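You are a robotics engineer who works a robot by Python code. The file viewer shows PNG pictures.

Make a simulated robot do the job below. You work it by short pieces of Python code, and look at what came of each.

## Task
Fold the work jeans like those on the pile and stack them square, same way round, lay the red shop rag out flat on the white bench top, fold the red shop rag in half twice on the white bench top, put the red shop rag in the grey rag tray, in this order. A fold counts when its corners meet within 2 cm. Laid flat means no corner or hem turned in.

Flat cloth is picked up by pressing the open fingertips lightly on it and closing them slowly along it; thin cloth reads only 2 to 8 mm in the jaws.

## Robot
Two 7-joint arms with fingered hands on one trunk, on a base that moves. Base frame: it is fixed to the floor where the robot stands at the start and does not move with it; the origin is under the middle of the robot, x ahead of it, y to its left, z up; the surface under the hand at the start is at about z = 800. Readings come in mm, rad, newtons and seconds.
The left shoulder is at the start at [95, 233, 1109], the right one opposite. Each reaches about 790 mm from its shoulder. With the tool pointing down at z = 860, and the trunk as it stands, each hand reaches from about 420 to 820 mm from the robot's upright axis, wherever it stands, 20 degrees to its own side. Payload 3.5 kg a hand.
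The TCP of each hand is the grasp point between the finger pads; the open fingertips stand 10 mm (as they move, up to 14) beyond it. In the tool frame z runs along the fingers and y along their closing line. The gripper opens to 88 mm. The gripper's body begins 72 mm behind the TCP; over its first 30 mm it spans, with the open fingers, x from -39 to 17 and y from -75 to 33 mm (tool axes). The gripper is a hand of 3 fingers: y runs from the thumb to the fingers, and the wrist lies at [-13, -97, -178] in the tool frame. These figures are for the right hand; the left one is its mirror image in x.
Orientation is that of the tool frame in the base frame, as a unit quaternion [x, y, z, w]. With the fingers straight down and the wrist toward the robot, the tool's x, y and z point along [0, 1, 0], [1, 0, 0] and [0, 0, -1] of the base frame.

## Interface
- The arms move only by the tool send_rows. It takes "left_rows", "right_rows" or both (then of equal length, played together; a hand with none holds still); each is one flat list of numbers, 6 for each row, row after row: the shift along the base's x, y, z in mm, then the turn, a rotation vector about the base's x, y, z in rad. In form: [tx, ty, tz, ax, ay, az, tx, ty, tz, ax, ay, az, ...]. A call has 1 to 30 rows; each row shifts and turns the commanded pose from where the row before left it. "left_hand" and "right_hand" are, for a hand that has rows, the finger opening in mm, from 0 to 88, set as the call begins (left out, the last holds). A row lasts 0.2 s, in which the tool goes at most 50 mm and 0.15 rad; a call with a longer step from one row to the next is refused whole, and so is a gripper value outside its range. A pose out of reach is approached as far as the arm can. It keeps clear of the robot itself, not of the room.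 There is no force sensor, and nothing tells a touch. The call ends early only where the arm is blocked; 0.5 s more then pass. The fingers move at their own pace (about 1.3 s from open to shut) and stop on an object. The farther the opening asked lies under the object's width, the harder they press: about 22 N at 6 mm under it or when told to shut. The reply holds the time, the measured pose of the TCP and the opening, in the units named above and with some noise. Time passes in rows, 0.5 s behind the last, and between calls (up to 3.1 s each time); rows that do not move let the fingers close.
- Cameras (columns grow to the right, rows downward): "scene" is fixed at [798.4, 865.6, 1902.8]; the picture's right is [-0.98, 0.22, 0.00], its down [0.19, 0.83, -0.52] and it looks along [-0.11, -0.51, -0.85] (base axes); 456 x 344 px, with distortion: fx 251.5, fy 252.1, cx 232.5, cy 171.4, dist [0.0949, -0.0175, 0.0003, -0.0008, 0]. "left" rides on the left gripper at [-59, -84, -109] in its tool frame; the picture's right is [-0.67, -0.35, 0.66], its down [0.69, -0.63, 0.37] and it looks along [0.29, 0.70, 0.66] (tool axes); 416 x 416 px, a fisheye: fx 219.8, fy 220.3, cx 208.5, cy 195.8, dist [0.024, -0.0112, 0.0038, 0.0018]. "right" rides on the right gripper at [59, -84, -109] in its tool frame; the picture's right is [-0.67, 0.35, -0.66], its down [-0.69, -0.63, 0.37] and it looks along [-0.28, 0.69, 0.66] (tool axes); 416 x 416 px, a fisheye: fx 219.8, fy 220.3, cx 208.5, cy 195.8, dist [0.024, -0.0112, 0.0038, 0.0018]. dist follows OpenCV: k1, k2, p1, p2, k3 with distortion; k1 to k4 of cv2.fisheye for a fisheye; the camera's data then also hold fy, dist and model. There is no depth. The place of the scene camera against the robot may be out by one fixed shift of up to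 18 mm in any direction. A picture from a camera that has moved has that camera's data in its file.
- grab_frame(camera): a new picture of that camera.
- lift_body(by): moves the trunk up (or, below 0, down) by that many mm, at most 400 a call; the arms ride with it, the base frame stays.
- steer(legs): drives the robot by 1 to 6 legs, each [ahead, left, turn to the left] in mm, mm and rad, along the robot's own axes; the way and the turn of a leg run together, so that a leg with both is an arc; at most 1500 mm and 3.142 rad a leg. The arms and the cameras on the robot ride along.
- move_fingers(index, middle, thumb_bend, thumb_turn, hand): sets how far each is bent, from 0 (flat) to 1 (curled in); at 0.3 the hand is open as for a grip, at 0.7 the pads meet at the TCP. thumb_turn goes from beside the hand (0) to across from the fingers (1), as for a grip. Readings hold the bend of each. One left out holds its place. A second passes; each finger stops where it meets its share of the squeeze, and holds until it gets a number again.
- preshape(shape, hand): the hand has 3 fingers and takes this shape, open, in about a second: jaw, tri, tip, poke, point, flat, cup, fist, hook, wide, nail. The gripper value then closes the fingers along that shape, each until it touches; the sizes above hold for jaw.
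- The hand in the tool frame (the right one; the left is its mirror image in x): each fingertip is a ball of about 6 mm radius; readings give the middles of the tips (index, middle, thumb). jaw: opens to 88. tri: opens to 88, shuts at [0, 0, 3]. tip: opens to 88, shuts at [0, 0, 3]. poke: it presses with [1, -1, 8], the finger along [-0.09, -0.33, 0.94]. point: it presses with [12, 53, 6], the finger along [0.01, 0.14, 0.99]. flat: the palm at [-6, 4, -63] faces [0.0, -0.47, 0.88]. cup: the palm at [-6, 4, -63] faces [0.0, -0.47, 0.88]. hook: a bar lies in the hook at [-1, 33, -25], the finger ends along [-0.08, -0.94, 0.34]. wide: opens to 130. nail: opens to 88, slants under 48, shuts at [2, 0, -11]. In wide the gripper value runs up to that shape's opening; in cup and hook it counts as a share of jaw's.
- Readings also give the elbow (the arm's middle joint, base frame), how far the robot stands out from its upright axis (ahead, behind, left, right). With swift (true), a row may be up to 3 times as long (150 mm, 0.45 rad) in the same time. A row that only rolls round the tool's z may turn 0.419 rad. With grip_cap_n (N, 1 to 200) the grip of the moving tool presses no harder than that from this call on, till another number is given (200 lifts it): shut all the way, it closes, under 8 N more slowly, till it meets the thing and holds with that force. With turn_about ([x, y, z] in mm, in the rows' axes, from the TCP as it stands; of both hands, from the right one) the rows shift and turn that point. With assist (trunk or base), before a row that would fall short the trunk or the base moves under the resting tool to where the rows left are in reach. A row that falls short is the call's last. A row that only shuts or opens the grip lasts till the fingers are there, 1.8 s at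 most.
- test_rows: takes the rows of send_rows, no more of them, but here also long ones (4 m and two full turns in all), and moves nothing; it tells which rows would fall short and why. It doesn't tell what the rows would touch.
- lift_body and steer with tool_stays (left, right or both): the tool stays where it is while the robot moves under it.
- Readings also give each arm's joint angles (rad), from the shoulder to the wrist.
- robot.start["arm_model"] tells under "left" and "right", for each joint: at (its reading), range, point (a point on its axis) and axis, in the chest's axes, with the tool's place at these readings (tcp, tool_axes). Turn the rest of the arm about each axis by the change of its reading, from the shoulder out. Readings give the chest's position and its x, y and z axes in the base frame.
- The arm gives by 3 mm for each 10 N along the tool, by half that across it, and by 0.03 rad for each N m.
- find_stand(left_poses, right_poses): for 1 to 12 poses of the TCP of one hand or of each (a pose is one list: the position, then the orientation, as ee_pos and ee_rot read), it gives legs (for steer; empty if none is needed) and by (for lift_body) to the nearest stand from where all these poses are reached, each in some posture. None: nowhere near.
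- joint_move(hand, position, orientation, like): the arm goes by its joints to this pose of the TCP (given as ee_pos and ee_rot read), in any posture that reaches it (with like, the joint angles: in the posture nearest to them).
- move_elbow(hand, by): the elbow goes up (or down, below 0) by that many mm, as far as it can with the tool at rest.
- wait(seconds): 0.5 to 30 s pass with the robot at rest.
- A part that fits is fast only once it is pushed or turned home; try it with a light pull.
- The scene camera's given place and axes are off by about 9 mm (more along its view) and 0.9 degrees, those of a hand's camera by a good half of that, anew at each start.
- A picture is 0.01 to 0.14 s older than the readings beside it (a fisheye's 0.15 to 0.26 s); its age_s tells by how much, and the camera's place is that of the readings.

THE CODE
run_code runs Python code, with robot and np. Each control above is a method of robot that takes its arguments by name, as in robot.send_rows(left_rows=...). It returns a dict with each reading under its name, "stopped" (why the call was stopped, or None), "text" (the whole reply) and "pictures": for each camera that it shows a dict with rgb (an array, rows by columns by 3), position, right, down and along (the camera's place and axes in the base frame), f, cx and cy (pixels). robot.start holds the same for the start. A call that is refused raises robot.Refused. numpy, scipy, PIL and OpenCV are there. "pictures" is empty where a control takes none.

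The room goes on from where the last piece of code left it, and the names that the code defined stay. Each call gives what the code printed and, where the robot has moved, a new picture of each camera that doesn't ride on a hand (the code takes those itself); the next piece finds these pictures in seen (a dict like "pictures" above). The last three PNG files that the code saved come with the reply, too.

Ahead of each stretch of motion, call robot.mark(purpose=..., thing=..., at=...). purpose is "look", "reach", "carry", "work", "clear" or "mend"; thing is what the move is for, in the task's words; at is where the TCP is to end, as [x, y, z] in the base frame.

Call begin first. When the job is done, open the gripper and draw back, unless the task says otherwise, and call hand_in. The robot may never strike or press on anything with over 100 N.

Request:
begin()

```text
The code runs in /workdir/runs/start0.
t: 0.0
left_ee_pos: [407.9, 255.9, 1188.8]
left_ee_rot: [0.707, 0.707, -0.001, 0.0]
left_gripper_width: 87.7
left_shape: jaw
left_bend: [0.3, 0.3, 0.3, 0.97]
left_fingertips: [[-4.7, 49.6, 1.4], [8.5, 49.8, 3.2], [-0.4, -49.5, 0.8]]
left_joint angles: [1.902, 1.621, -0.757, 2.121, 2.508, -2.166, 1.772]
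left_elbow: [203.6, 492.1, 1221.4]
right_ee_pos: [515.9, -106.2, 1217.4]
right_ee_rot: [0.707, 0.707, 0.0, 0.0]
right_gripper_width: 87.3
right_shape: jaw
right_bend: [0.3, 0.3, 0.3, 0.97]
right_fingertips: [[5.6, 48.5, 0.7], [-8.8, 50.1, 3.3], [0.0, -49.9, 1.2]]
right_joint angles: [2.409, 1.079, -1.419, 1.642, -2.063, 1.88, -2.644]
right_elbow: [287.3, -356.3, 1309.6]
trunk travel left (down, up): [-175.0, 280.0]
robot x, y, heading: [3.6, -1.4, 0.002]
stands out: [579.0, 230.0, 559.0, 424.0]
chest position: [35.7, 0.2, 1094.7]
chest axes: [[0.9781, -0.0001, -0.2081], [0.0, 1.0, -0.0007], [0.2081, 0.0006, 0.9781]]
at 0 s; pictures: scene
```

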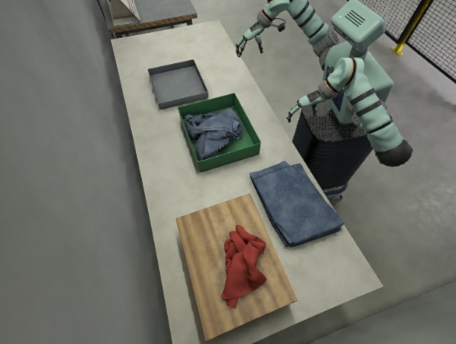

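```python
import numpy as np, cv2, os
from PIL import Image
print(os.getcwd())
print(robot.start.keys())
print(robot.start['arm_model'])
P=robot.start['pictures']
for k,v in P.items():
    print(k,{a:b for a,b in v.items() if a!='rgb'})
def save(p,name,s=3):
    im=p['rgb'] if isinstance(p,dict) else p
    Image.fromarray(cv2.resize(np.asarray(im),None,fx=s,fy=s,interpolation=cv2.INTER_CUBIC)).save(name)
save(P['scene'],'scene.png',3)
l=robot.grab_frame(camera='left'); r=robot.grab_frame(camera='right')
print(l['text'])
print({a:b for a,b in l['pictures']['left'].items() if a!='rgb'})
save(l['pictures']['left'],'l.png',2);save(r['pictures']['right'],'r.png',2)
```

```text
/workdir/runs/start0
dict_keys(['stopped', 'text', 't', 'left_ee_pos', 'left_ee_rot', 'left_gripper_width', 'left_shape', 'left_bend', 'left_fingertips', 'left_joint angles', 'left_elbow', 'right_ee_pos', 'right_ee_rot', 'right_gripper_width', 'right_shape', 'right_bend', 'right_fingertips', 'right_joint angles', 'right_elbow', 'trunk travel left (down, up)', 'robot x, y, heading', 'stands out', 'chest position', 'chest axes', 'pictures', 'arm_model'])
{'left': {'at': [1.90206, 1.62211, -0.75712, 2.12127, 2.50751, -2.16526, 1.77221], 'range': [[-1.15192, 2.96706], [-0.40143, 2.56563], [-2.56563, 2.56563], [0.03491, 2.51327], [-2.86234, 2.86234], [-2.86234, 2.86234], [-3.00197, 3.00197]], 'point': [[36.2, 172.3, 0.8], [55.0, 231.9, 26.1], [75.9, 313.4, 59.0], [135.9, 491.1, 159.3], [166.9, 430.2, 226.6], [208.1, 267.4, 324.5], [249.7, 267.4, 288.5]], 'axis': [[0.0011, -0.9552, -0.2961], [-0.3282, -0.2801, 0.9021], [-0.2315, -0.9021, -0.3643], [0.891, -0.0463, -0.4516], [-0.2117, 0.8376, -0.5035], [-0.9335, 0.172, -0.3146], [-0.7564, -0.0007, 0.6541]], 'slides': [False, False, False, False, False, False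, False], 'tcp': [340.2, 254.8, 171.0], 'tool_axes': [[-0.0011, 1.0, -0.0003], [0.9776, 0.0011, 0.2104], [0.2104, 0.0, -0.9776]]}, 'right': {'at': [2.4089, 1.07774, -1.41843, 1.64201, -2.06211, 1.87937, -2.64505], 'range': [[-1.15192, 2.96706], [-0.40143, 2.56563], [-2.56563, 2.56563], [0.03491, 2.51327], [-2.86234, 2.86234], [-2.86234, 2.86234], [-3.00197, 3.00197]], 'point': [[36.3, -173.7, 0.5], [49.5, -230.9, 33.7], [92.3, -277.3, 98.3], [202.4, -361.0, 259.9], [245.6, -292.7, 311.6], [306.9, -119.9, 376.0], [348.5, -119.8, 340.0]], 'axis': [[-0.0008, -0.9555, 0.2949], [0.7454, -0.1972, -0.6367], [0.4743, -0.5143, 0.7145], [-0.8079, 0.0682, 0.5854], [0.3151, 0.8893, 0.3313], [0.1075, 0.7622, -0.6384], [0.7558, 0.0012, -0.6548]], 'slides': [False, False, False, False, False, False, False], 'tcp': [438.9, -106.9, 222.5], 'tool_axes': [[-0.0006, 1.0, 0.0012], [0.9778, 0.0004, 0.2096], [0.2096, 0.0013, -0.9778]]}}
scene {'position': array([ 798.4,  865.6, 1902.8]), 'right': array([-0.9758,  0.2188,  0.    ]), 'down': array([ 0.1869,  0.8333, -0.5202]), 'along': array([-0.1138, -0.5076, -0.854 ]), 'f': 251.5, 'cx': 232.5, 'cy': 171.4, 'fy': 252.1, 'dist': array([ 0.0949, -0.0175,  0.0003, -0.0008,  0.    ]), 'model': 'radial', 'age_s': 0.068}
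right {'position': array([ 431.1,  -47.8, 1328.6]), 'right': array([ 0.3491, -0.6698,  0.6553]), 'down': array([-0.6301, -0.6854, -0.3648]), 'along': array([ 0.6935, -0.2856, -0.6614]), 'f': 219.8, 'cx': 208.5, 'cy': 195.8, 'fy': 220.3, 'dist': array([ 0.024 , -0.0112,  0.0038,  0.0018]), 'model': 'fisheye', 'age_s': 0.237}
left {'position': array([ 324.8,  197. , 1297.7]), 'right': array([-0.3475, -0.6724, -0.6537]), 'down': array([-0.6314,  0.6831, -0.3669]), 'along': array([ 0.6932,  0.2852, -0.6618]), 'f': 219.8, 'cx': 208.5, 'cy': 195.8, 'fy': 220.3, 'dist': array([ 0.024 , -0.0112,  0.0038,  0.0018]), 'model': 'fisheye', 'age_s': 0.192}
taken
{'position': array([ 324.8,  197. , 1297.7]), 'right': array([-0.3475, -0.6724, -0.6537]), 'down': array([-0.6314,  0.6831, -0.3669]), 'along': array([ 0.6932,  0.2852, -0.6618]), 'f': 219.8, 'cx': 208.5, 'cy': 195.8, 'fy': 220.3, 'dist': array([ 0.024 , -0.0112,  0.0038,  0.0018]), 'model': 'fisheye', 'age_s': 0.192}
at 0 s; pictures: scene.png, l.png, r.png
```

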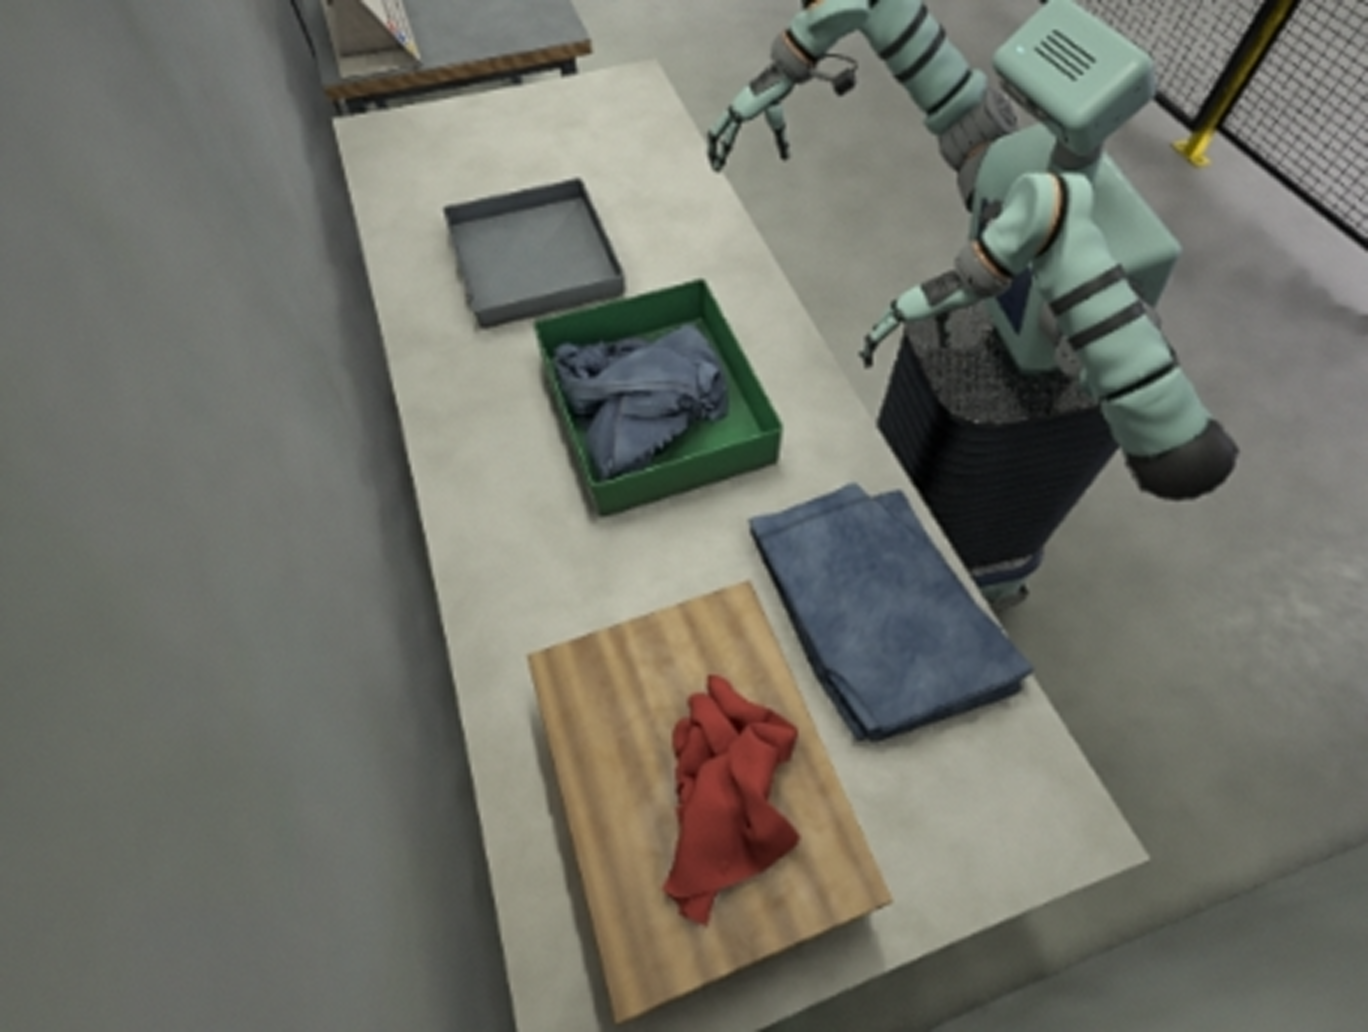

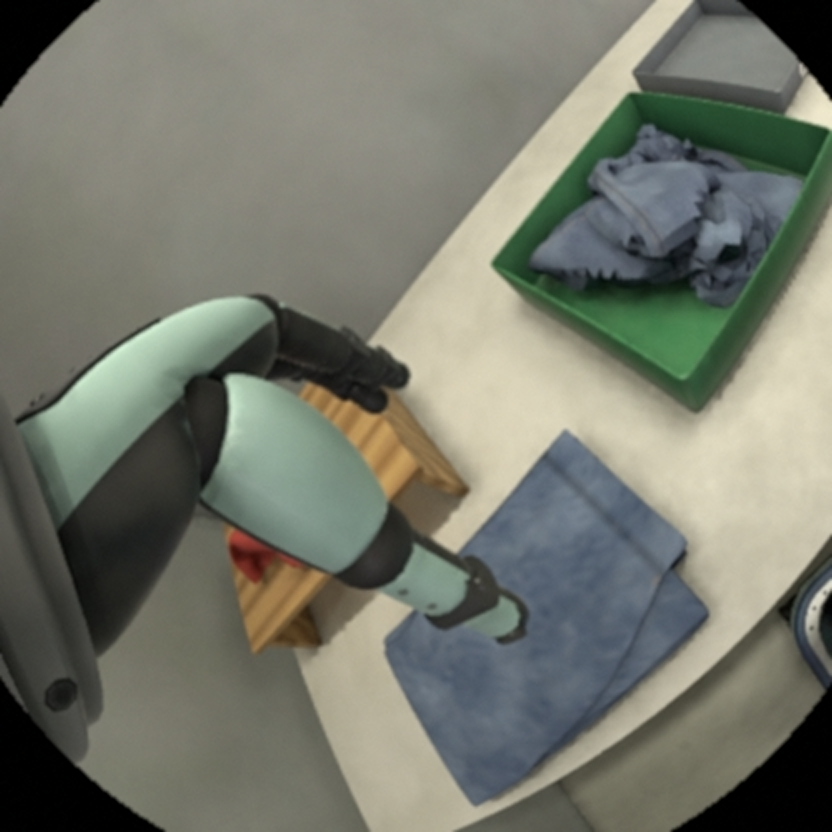

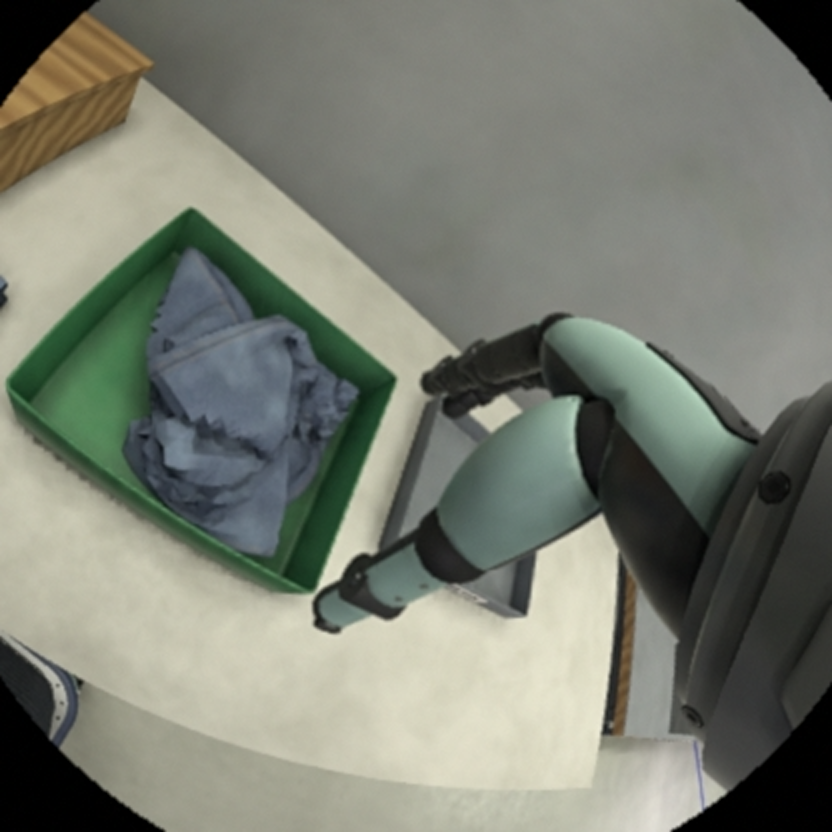

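```python
from scipy.spatial.transform import Rotation as Rot
def proj(p,X):
    X=np.asarray(X,float); sh=X.shape[:-1]; X=X.reshape(-1,3)
    d=X-p['position']; x=d@p['right']; y=d@p['down']; z=d@p['along']
    k=p['dist']
    if p['model']=='fisheye':
        r=np.hypot(x,y); th=np.arctan2(r,z); t2=th*th
        td=th*(1+k[0]*t2+k[1]*t2**2+k[2]*t2**3+k[3]*t2**4)
        s=td/np.maximum(r,1e-9); u=x*s; v=y*s
        bad=th>1.35
    else:
        a=x/z;b=y/z;r2=a*a+b*b; f=1+k[0]*r2+k[1]*r2**2+k[4]*r2**3
        u=a*f+2*k[2]*a*b+k[3]*(r2+2*a*a); v=b*f+k[2]*(r2+2*b*b)+2*k[3]*a*b
        bad=(z<=0)|(r2>2.5)
    out=np.stack([u*p['f']+p['cx'],v*p['fy']+p['cy']],-1); out[bad]=-1000
    return out.reshape(sh+(2,))
def ray(p,uv):
    K=np.array([[p['f'],0,p['cx']],[0,p['fy'],p['cy']],[0,0,1.]])
    if p['model']=='fisheye':
        a=(uv[0]-p['cx'])/p['f'];b=(uv[1]-p['cy'])/p['fy'];td=np.hypot(a,b);k=p['dist'];th=td
        for _ in range(20):
            t2=th*th; th=td/(1+k[0]*t2+k[1]*t2**2+k[2]*t2**3+k[3]*t2**4)
        s=np.sin(th)/max(td,1e-9); c=np.array([a*s,b*s,np.cos(th)])
    else:
        q=cv2.undistortPointsIter(np.array([[uv]],float),K,np.array(p['dist']),None,None,(3,50,1e-9))[0,0]; c=np.array([q[0],q[1],1.])
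    d=c[0]*p['right']+c[1]*p['down']+c[2]*p['along']; return d/np.linalg.norm(d)
def onz(p,uv,z):
    d=ray(p,uv); return p['position']+d*(z-p['position'][2])/d[2]
def tri(*obs):
    A=np.zeros((3,3));b=np.zeros(3)
    for p,uv in obs:
        d=ray(p,uv);M=np.eye(3)-np.outer(d,d);A+=M;b+=M@p['position']
    X=np.linalg.solve(A,b)
    return X.round(1),[round(float(np.linalg.norm(np.cross(X-p['position'],ray(p,uv)))),1) for p,uv in obs]
def top(p,z,xr=(200,1100),yr=(-1000,1000),s=0.7,grid=100,name=None):
    # image: up = +x, left = +y
    xs=np.arange(xr[1],xr[0],-1/s); ys=np.arange(yr[1],yr[0],-1/s)
    Y,X=np.meshgrid(ys,xs); W=np.stack([X,Y,np.full_like(X,z)],-1)
    uv=proj(p,W).astype(np.float32)
    im=cv2.remap(np.asarray(p['rgb']),uv[...,0],uv[...,1],cv2.INTER_CUBIC)
    if grid:
        ov=im.copy()
        for x in range(int(np.ceil(xr[0]/grid)*grid),int(xr[1])+1,grid):
            r=int(round((xr[1]-x)*s)); cv2.line(ov,(0,r),(im.shape[1],r),(255,255,0),1)
        for y in range(int(np.ceil(yr[0]/grid)*grid),int(yr[1])+1,grid):
            c=int(round((yr[1]-y)*s)); cv2.line(ov,(c,0),(c,im.shape[0]),(255,255,0),1)
        im=cv2.addWeighted(im,0.75,ov,0.25,0)
        for x in range(int(np.ceil(xr[0]/grid)*grid),int(xr[1])+1,grid):
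            r=int(round((xr[1]-x)*s)); cv2.putText(im,str(x),(2,r-2),0,0.4,(255,0,255),1)
        for y in range(int(np.ceil(yr[0]/grid)*grid),int(yr[1])+1,grid):
            c=int(round((yr[1]-y)*s)); cv2.putText(im,str(y),(c+2,12),0,0.4,(255,0,255),1)
    if name: Image.fromarray(im).save(name)
    return im
S0=P['scene'];L0=l['pictures']['left'];R0=r['pictures']['right']
top(S0,800,xr=(150,1150),yr=(-1300,1100),s=0.6,name='t1.png')
top(L0,800,xr=(150,1150),yr=(-1300,1100),s=0.6,name='t2.png')
top(R0,800,xr=(150,1150),yr=(-1300,1100),s=0.6,name='t3.png')
```

```text
at 0 s; pictures: t1.png, t2.png, t3.png
```

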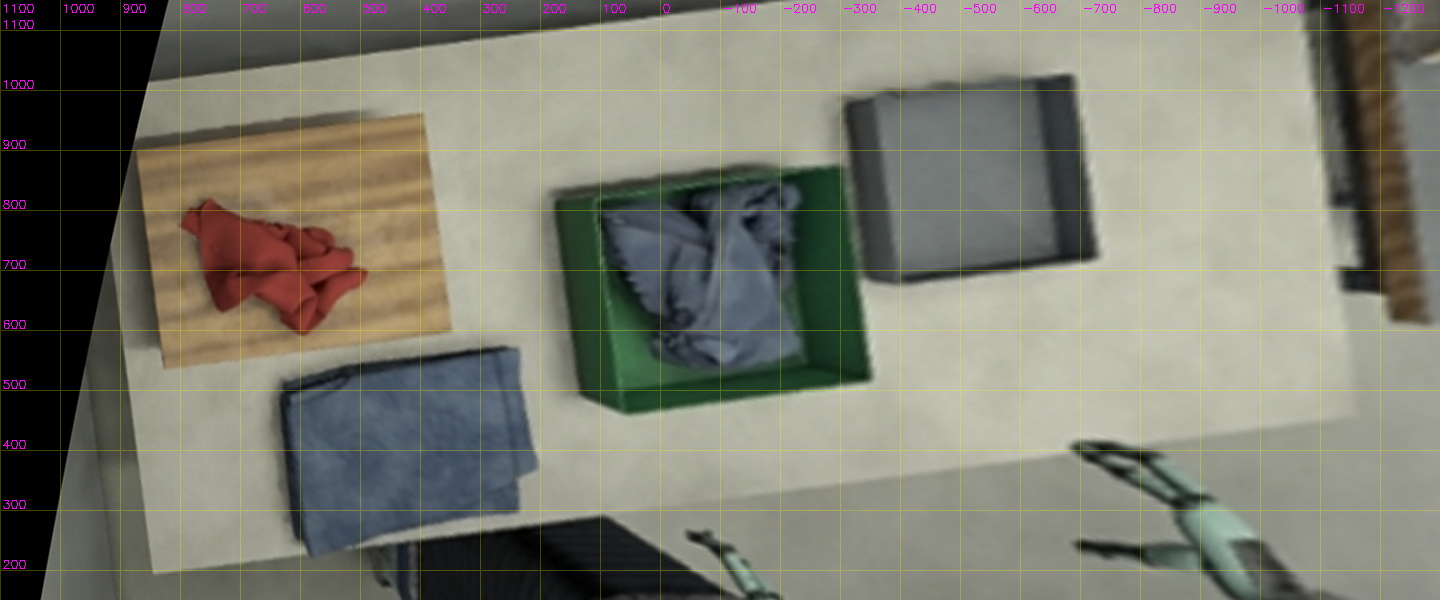

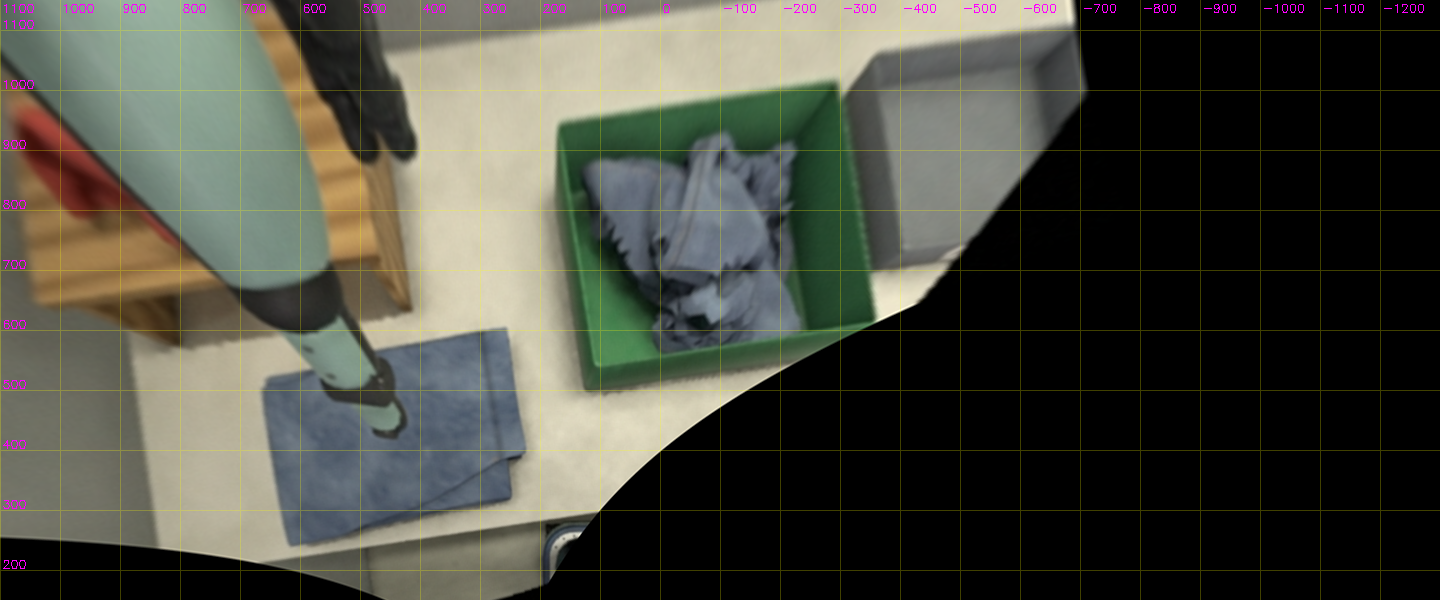

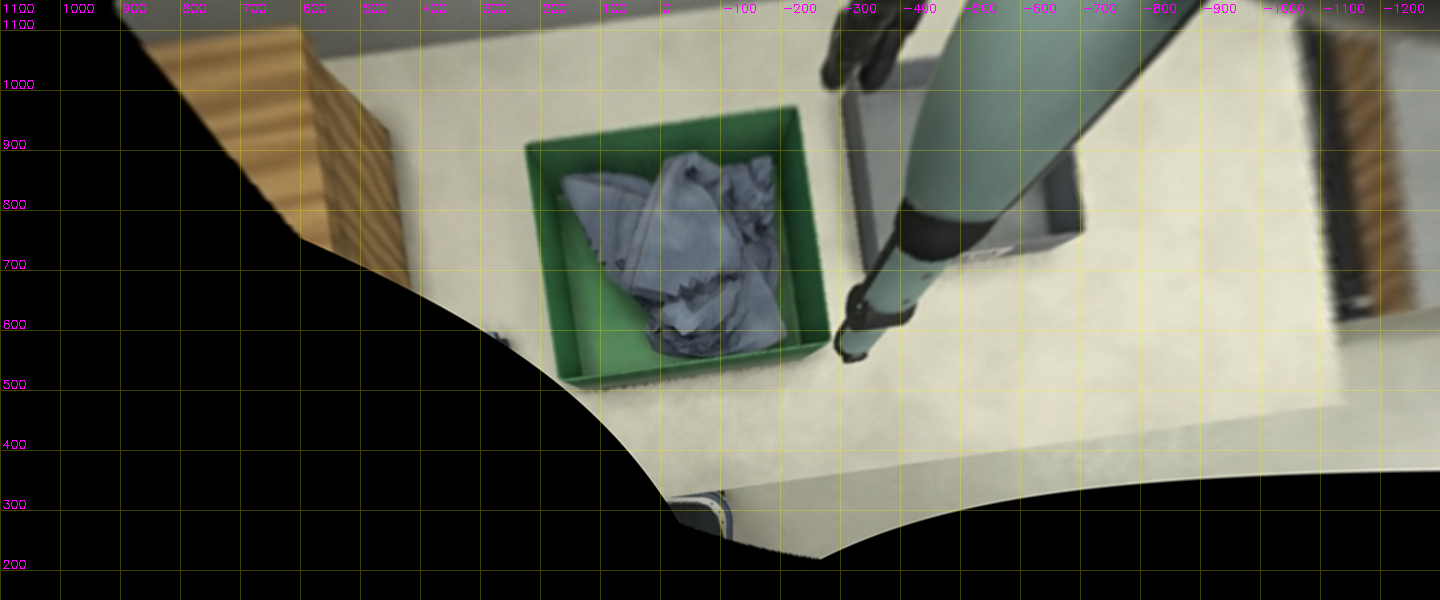

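```python
def avg(cam,n=6):
    ps=[robot.grab_frame(camera=cam)['pictures'][cam] for _ in range(n)]
    q=dict(ps[-1]); q['rgb']=np.mean([np.asarray(p['rgb'],float) for p in ps],0).round().astype(np.uint8)
    for k in ('position','right','down','along'): q[k]=np.mean([p[k] for p in ps],0)
    return q
def crop(p,box,s,name,gain=1.0,gamma=1.0):
    im=np.asarray(p['rgb'])[box[1]:box[3],box[0]:box[2]].astype(float)
    im=np.clip(255*(im*gain/255)**gamma,0,255).astype(np.uint8)
    im=cv2.resize(im,None,fx=s,fy=s,interpolation=cv2.INTER_LANCZOS4)
    st=10 if s>=5 else 20
    for u in range(int(np.ceil(box[0]/st)*st),box[2],st):
        c=int((u-box[0]+0.5)*s); cv2.line(im,(c,0),(c,6),(255,0,255),1); cv2.putText(im,str(u),(c-10,18),0,0.35,(255,0,255),1)
    for v in range(int(np.ceil(box[1]/st)*st),box[3],st):
        c=int((v-box[1]+0.5)*s); cv2.line(im,(0,c),(6,c),(255,0,255),1); cv2.putText(im,str(v),(8,c+4),0,0.35,(255,0,255),1)
    Image.fromarray(im).save(name)
S0=avg('scene');L0=avg('left');R0=avg('right')
crop(S0,(240,150,355,260),9,'a.png',1.6)
crop(L0,(180,205,370,410),5,'b.png',1.4)
crop(R0,(0,95,205,305),5,'c.png',1.4)
print(robot.wait.__doc__)
```

```text
None
at 0 s; pictures: a.png, b.png, c.png
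```

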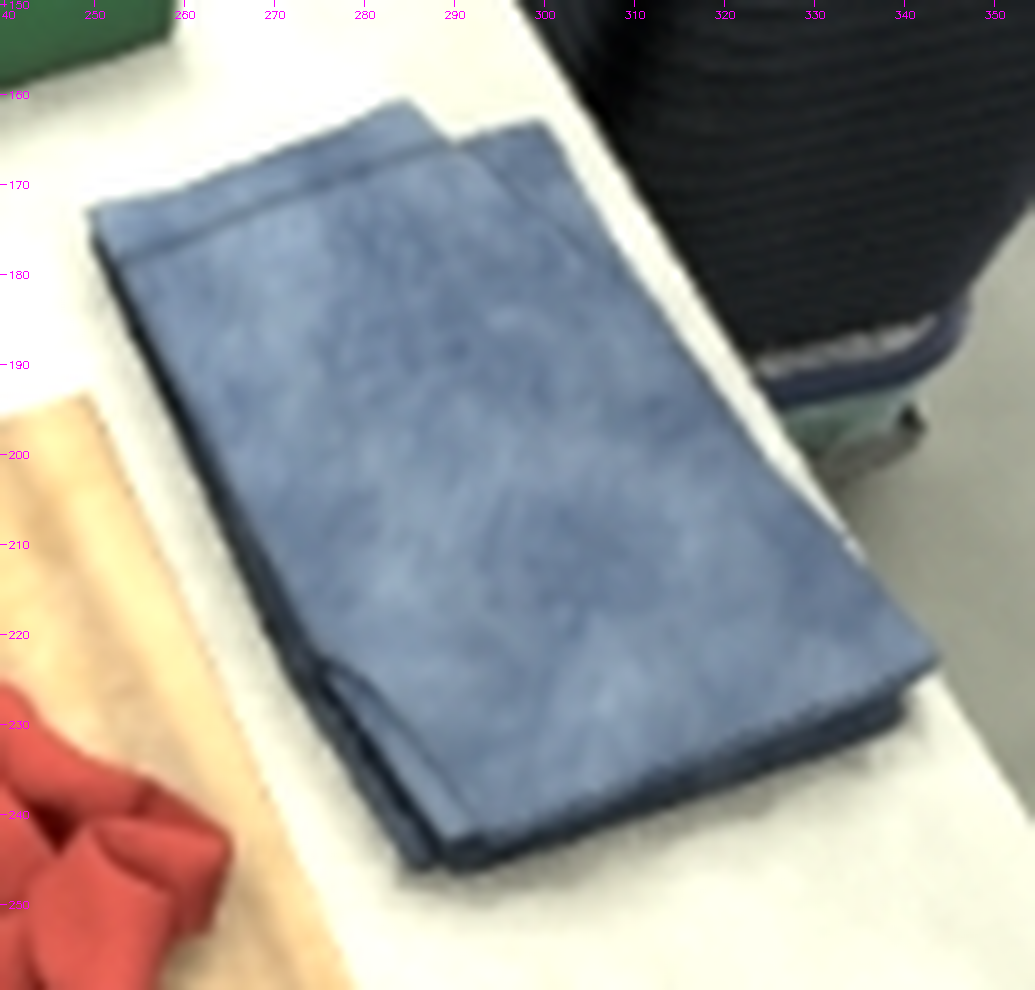

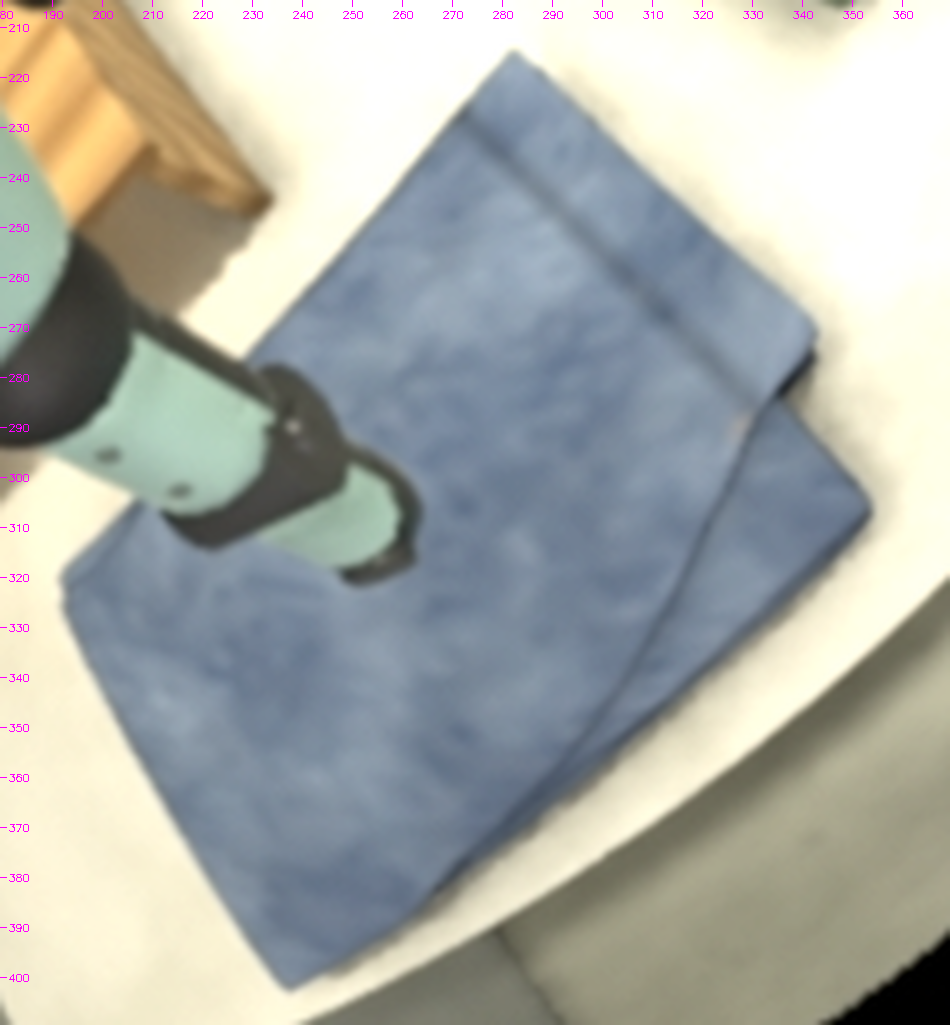

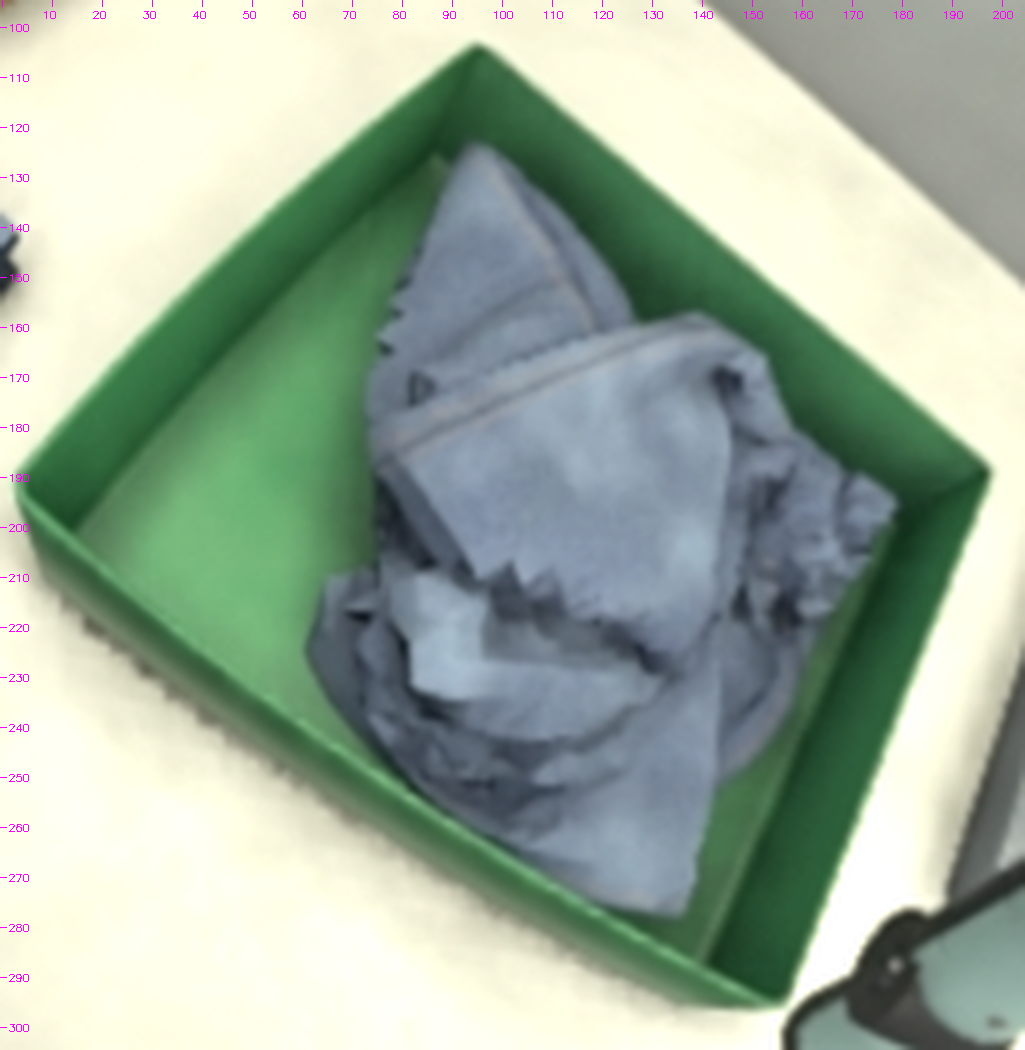

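```python
def cp(box,s,x,y): return (box[0]+x/s-0.5, box[1]+y/s-0.5)
bs=(240,150);bl=(180,205);br=(0,95)
TH=np.radians(7.7)
def uv_(X): 
    X=np.asarray(X,float); return np.array([X[0]*np.cos(TH)+X[1]*np.sin(TH),-X[0]*np.sin(TH)+X[1]*np.cos(TH),X[2]]).round(1)
pairs={'waist far':((88,210),(514,50)),'waist near':((405,99),(820,328)),'low near':((543,121),(874,512)),'fold near':((941,659),(288,992)),'fold far':((478,835),(62,600))}
for k,(a,b) in pairs.items():
    X,e=tri((S0,cp(bs,9,*a)),(L0,cp(bl,5,*b))); print(k,X,e,uv_(X))
# bin rim corners  (scene 3x, left 2x, right 2x)
c={'FL far':((594,487),(493,264),(191,208)),'near L':((781,430),(690,380),(7,385)),'far R':((534,322),(632,93),(397,378)),'near R':((704,281),(831,130),(313,592))}
for k,(a,b,d) in c.items():
    oa=(S0,cp((0,0),3,*a));ob=(L0,cp((0,0),2,*b));od=(R0,cp((0,0),2,*d))
    X,e=tri(oa,ob,od); print(k,X,e,uv_(X),tri(ob,od))
# finger tips in scene
st=robot.start
for h in('left','right'):
    R=Rot.from_quat(st[h+'_ee_rot']).as_matrix()
    for f in st[h+'_fingertips']: print(h,(proj(S0,np.array(st[h+'_ee_pos'])+R@np.array(f))+0.5)*3)
```

```text
waist far [579.6 255.  837.1] [3.9, 3.9] [608.5 175.  837.1]
waist near [388.1 224.2 837.7] [4.4, 4.4] [414.6 170.2 837.7]
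low near [314.9 249.5 827.3] [5.3, 5.3] [345.5 205.1 827.3]
fold near [242.8 590.3 834. ] [3.2, 3.2] [319.7 552.4 834. ]
fold far [489.3 625.6 840.1] [2.3, 2.3] [568.7 554.4 840.1]
FL far [818.1 174.8 896.7] [3.9, 2.4, 1.8] [834.1  63.6 896.7] (array([817.4, 172.9, 899.4]), [0.5, 0.5])
near L [496.6 126.1 893.7] [6.6, 6.0, 6.2] [509.   58.4 893.7] (array([497.3, 123. , 900.2]), [4.8, 4.8])
far R [ 867.  -192.8  903.6] [1.3, 0.8, 0.8] [ 833.3 -307.2  903.6] (array([ 866. , -191.9,  903.8]), [0.4, 0.4])
near R [ 547.1 -228.7  913.9] [5.9, 2.0, 4.3] [ 511.5 -299.9  913.9] (array([ 550. , -233.1,  912.2]), [1.2, 1.2])
left [855.6622098  354.43824138]
left [858.60858812 363.15431284]
left [931.92809191 342.97499858]
right [710.66992644 172.37786282]
right [707.3181044  167.95537248]
right [775.79435819 160.47118483]
at 0 s; pictures: none, as the robot has not moved
```

```python
S0=avg('scene',20);R0=avg('right',10);L0=avg('left',10)
crop(S0,(260,205,350,255),14,'a.png',1.8,0.6)
crop(R0,(0,125,30,165),20,'b.png',1.5,0.7)
def topb(p,z,ur,vr,s=1,grid=50,name=None,gain=1.0):
    # bench frame: up=+u, left=+v
    q=dict(p); Rz=Rot.from_euler('z',-TH).as_matrix()
    for k in('position','right','down','along'): q[k]=Rz@p[k]
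    q['rgb']=np.clip(np.asarray(p['rgb'])*gain,0,255).astype(np.uint8)
    return top(q,z,ur,vr,s,grid,name)
a=topb(S0,837,(280,660),(130,620),1.5,50,gain=1.5);b=topb(L0,837,(280,660),(130,620),1.5,50,gain=1.4)
Image.fromarray(np.hstack([a,b])).save('c.png')
```

```text
at 0 s; pictures: a.png, b.png, c.png
```

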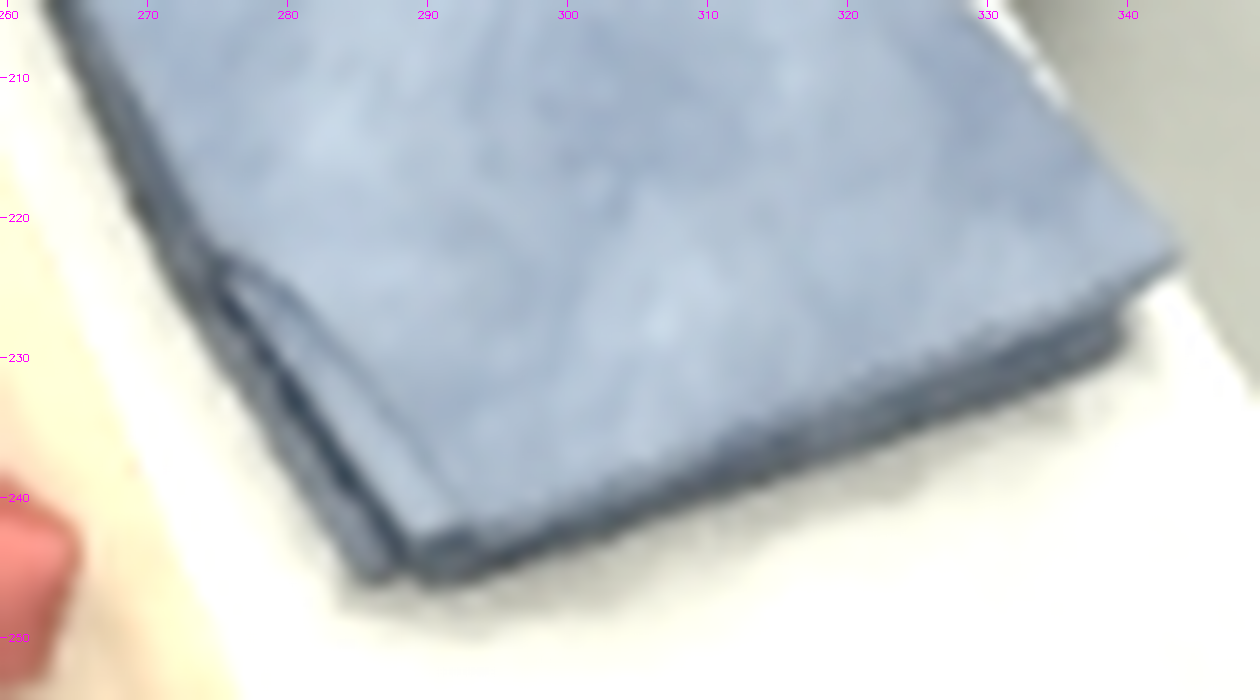

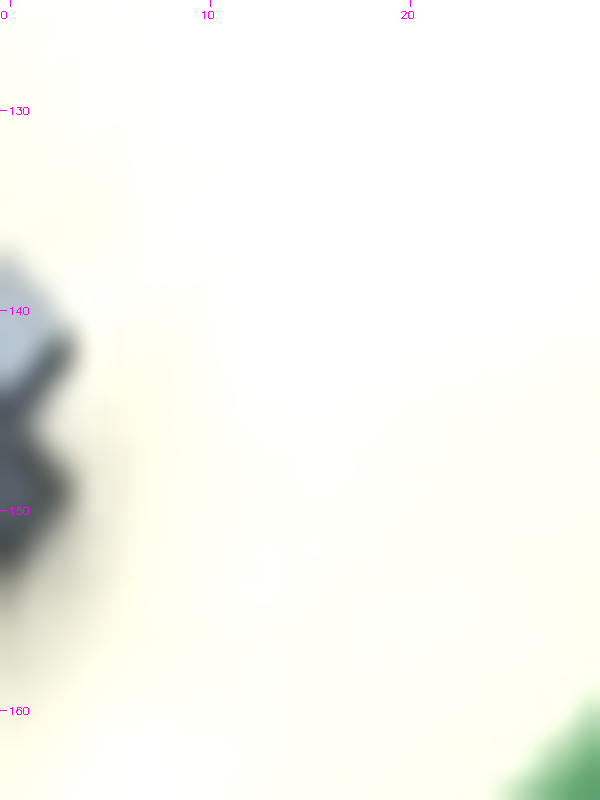

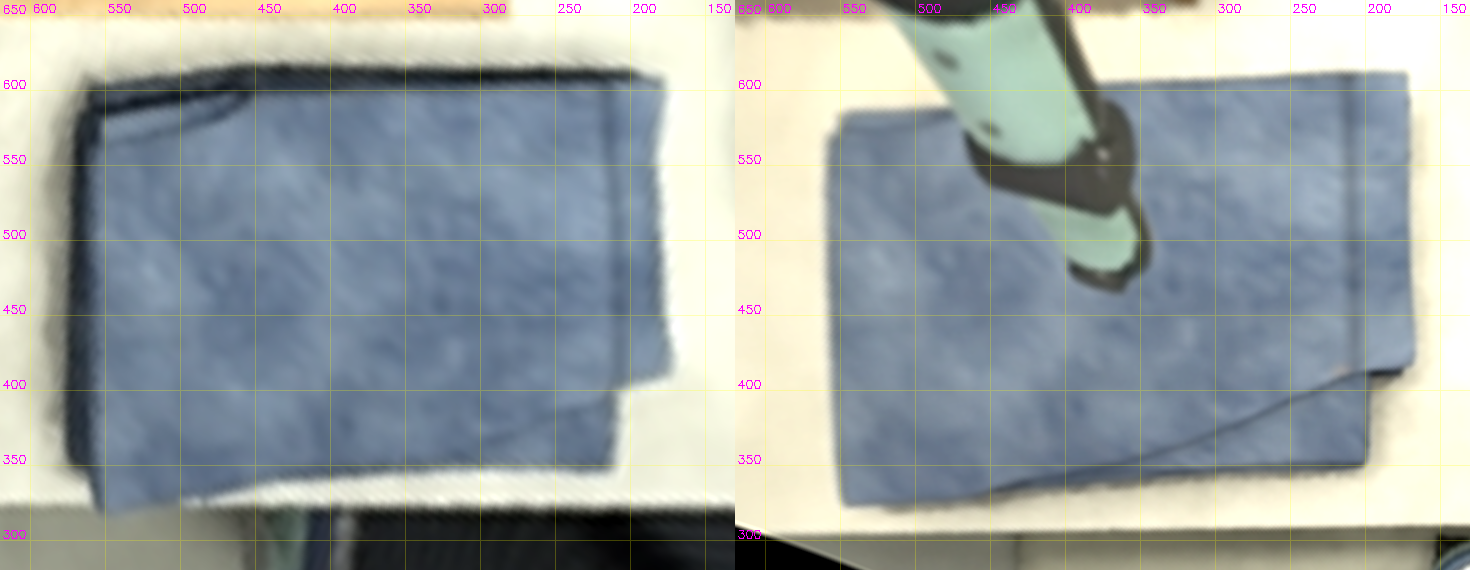

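```python
crop(L0,(255,50,410,165),7,'a.png',1.5)
crop(R0,(55,112,190,285),6,'b.png',1.5)
crop(S0,(178,98,250,165),14,'c.png',1.7)
```

```text
at 0 s; pictures: a.png, b.png, c.png
```

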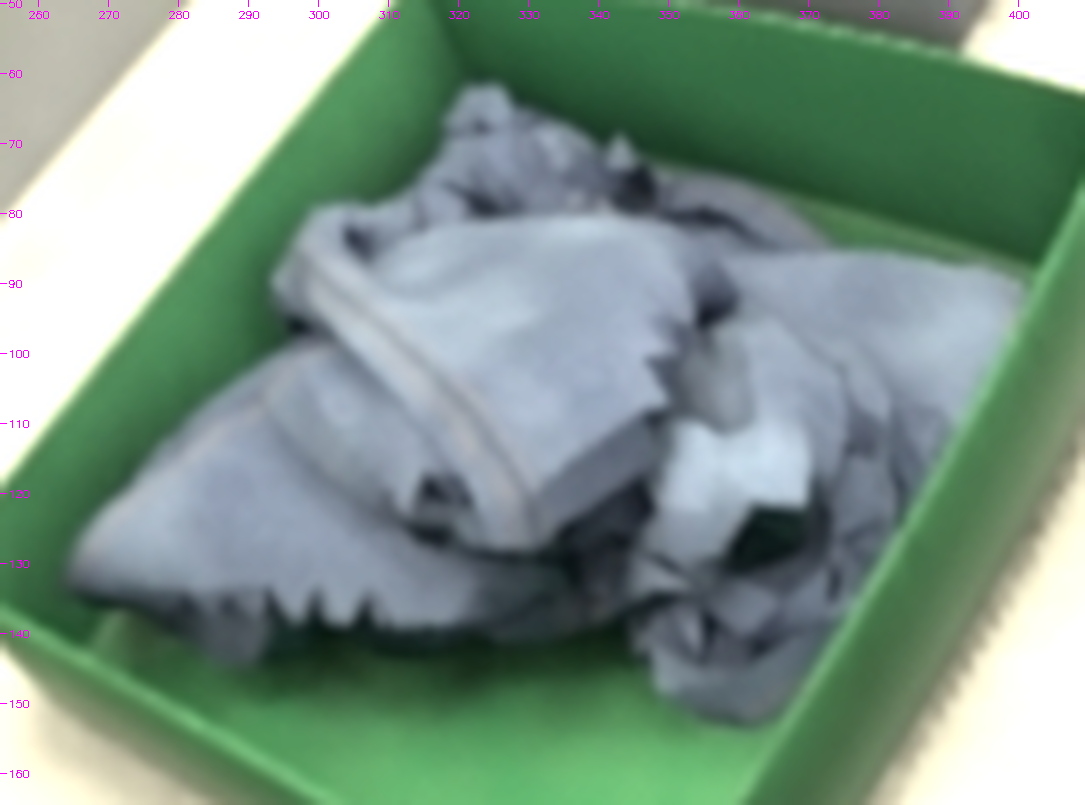

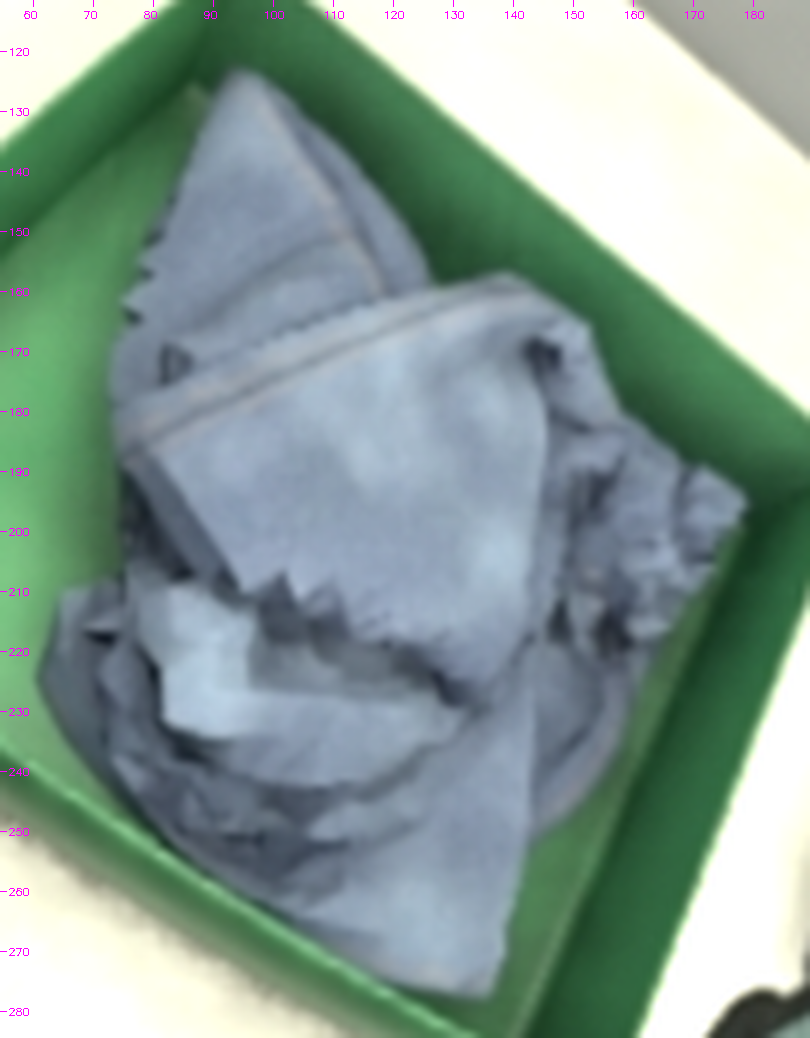

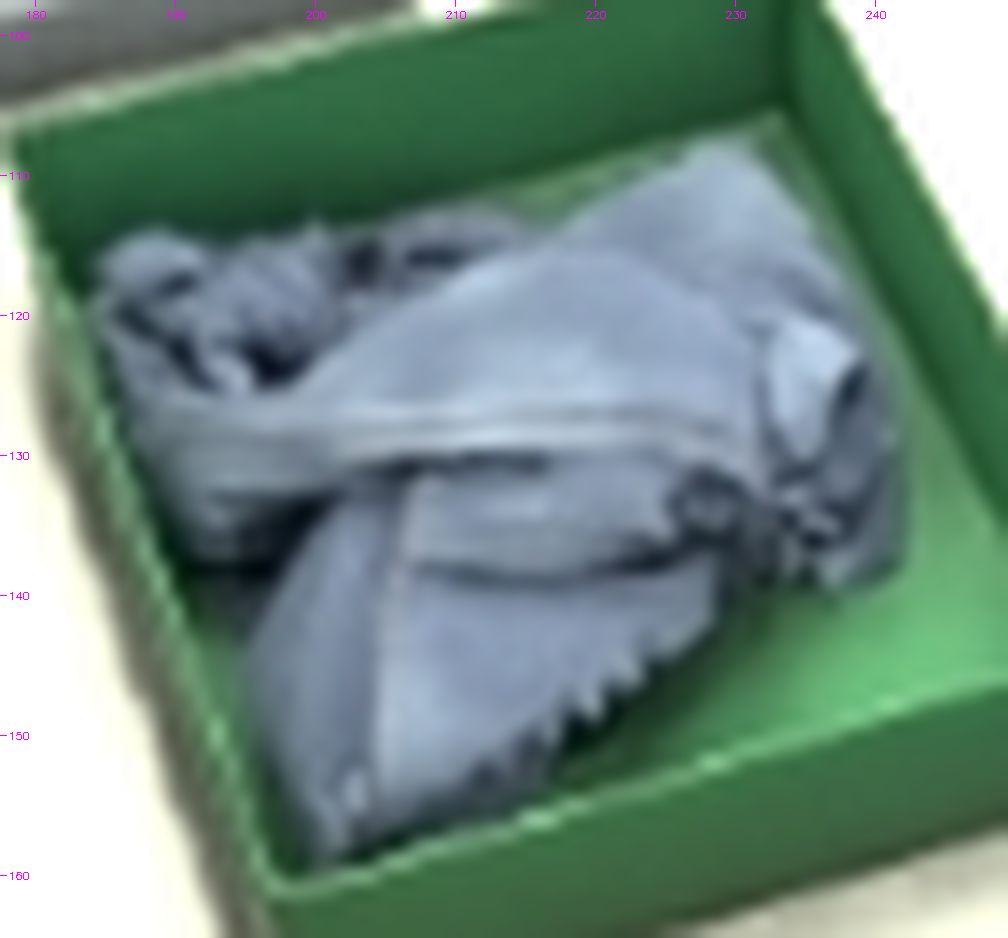

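```python
cur=dict(robot.start)
R_DOWN=Rot.from_matrix(np.array([[0,1,0],[1,0,0],[0,0,-1]]).T)
def ori(yaw=0,pitch=0,roll=0):
    # degrees; yaw about base z, pitch>0 tips the fingers forward (along the hand's heading), roll about the heading
    return Rot.from_euler('z',yaw,degrees=True)*Rot.from_euler('x',roll,degrees=True)*Rot.from_euler('y',-pitch,degrees=True)*R_DOWN
def B(u,v,z): return np.array([u*np.cos(TH)-v*np.sin(TH),u*np.sin(TH)+v*np.cos(TH),z],float)
def pose(h): return np.array(cur[h+'_ee_pos'],float),Rot.from_quat(cur[h+'_ee_rot'])
CAM={}
for h,p in(('left',L0),('right',R0)):
    x,R=pose(h); CAM[h]={k:R.inv().apply(p[k]-(x if k=='position' else 0)) for k in('position','right','down','along')}
def vcam(h,x,R):
    q=dict(L0 if h=='left' else R0)
    for k in('position','right','down','along'): q[k]=R.apply(CAM[h][k])+(np.asarray(x) if k=='position' else 0)
    return q
def preview(h,x,R,lines):
    q=vcam(h,x,R); im=cv2.resize((np.asarray(q['rgb'])*0.5).astype(np.uint8),None,fx=1.2,fy=1.2)
    for ln in lines:
        ln=np.array(ln,float); pts=np.concatenate([np.linspace(a,b,12) for a,b in zip(ln[:-1],ln[1:])])
        for u in proj(q,pts)*1.2:
            if u[0]>-500: cv2.circle(im,(int(u[0]),int(u[1])),1,(255,255,0),-1)
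    return im
pile=[B(608,175,837),B(414,170,837),B(345,205,830),B(320,552,837),B(585,554,837),B(608,175,837),B(608,175,800),B(345,205,800),B(320,552,800)]
binr=[B(834,62,900),B(510,58,900),B(511,-303,900),B(833,-305,900),B(834,62,900)]
ims=[preview('left',(440,90,960),ori(20),[pile,binr]),preview('left',(400,130,930),ori(50),[pile,binr]),preview('left',(480,150,980),ori(60,20),[pile,binr])]
ims2=[preview('left',(600,130,1060),ori(0),[pile,binr]),preview('right',(620,-200,1080),ori(0),[pile,binr]),preview('right',(500,20,980),ori(50),[pile,binr])]
Image.fromarray(np.vstack([np.hstack(ims),np.hstack(ims2)])).save('a.png')
print(robot.test_rows(left_rows=[32,-166,-229,0,0,0.35])['text'])
```

```text
every row is in reach
left fingertips at the last pose, as now bent (base frame): [[486.0, 102.0, 959.0], [482.0, 115.0, 958.0], [391.0, 72.0, 960.0]]
at 0 s; pictures: scene, a.png
```

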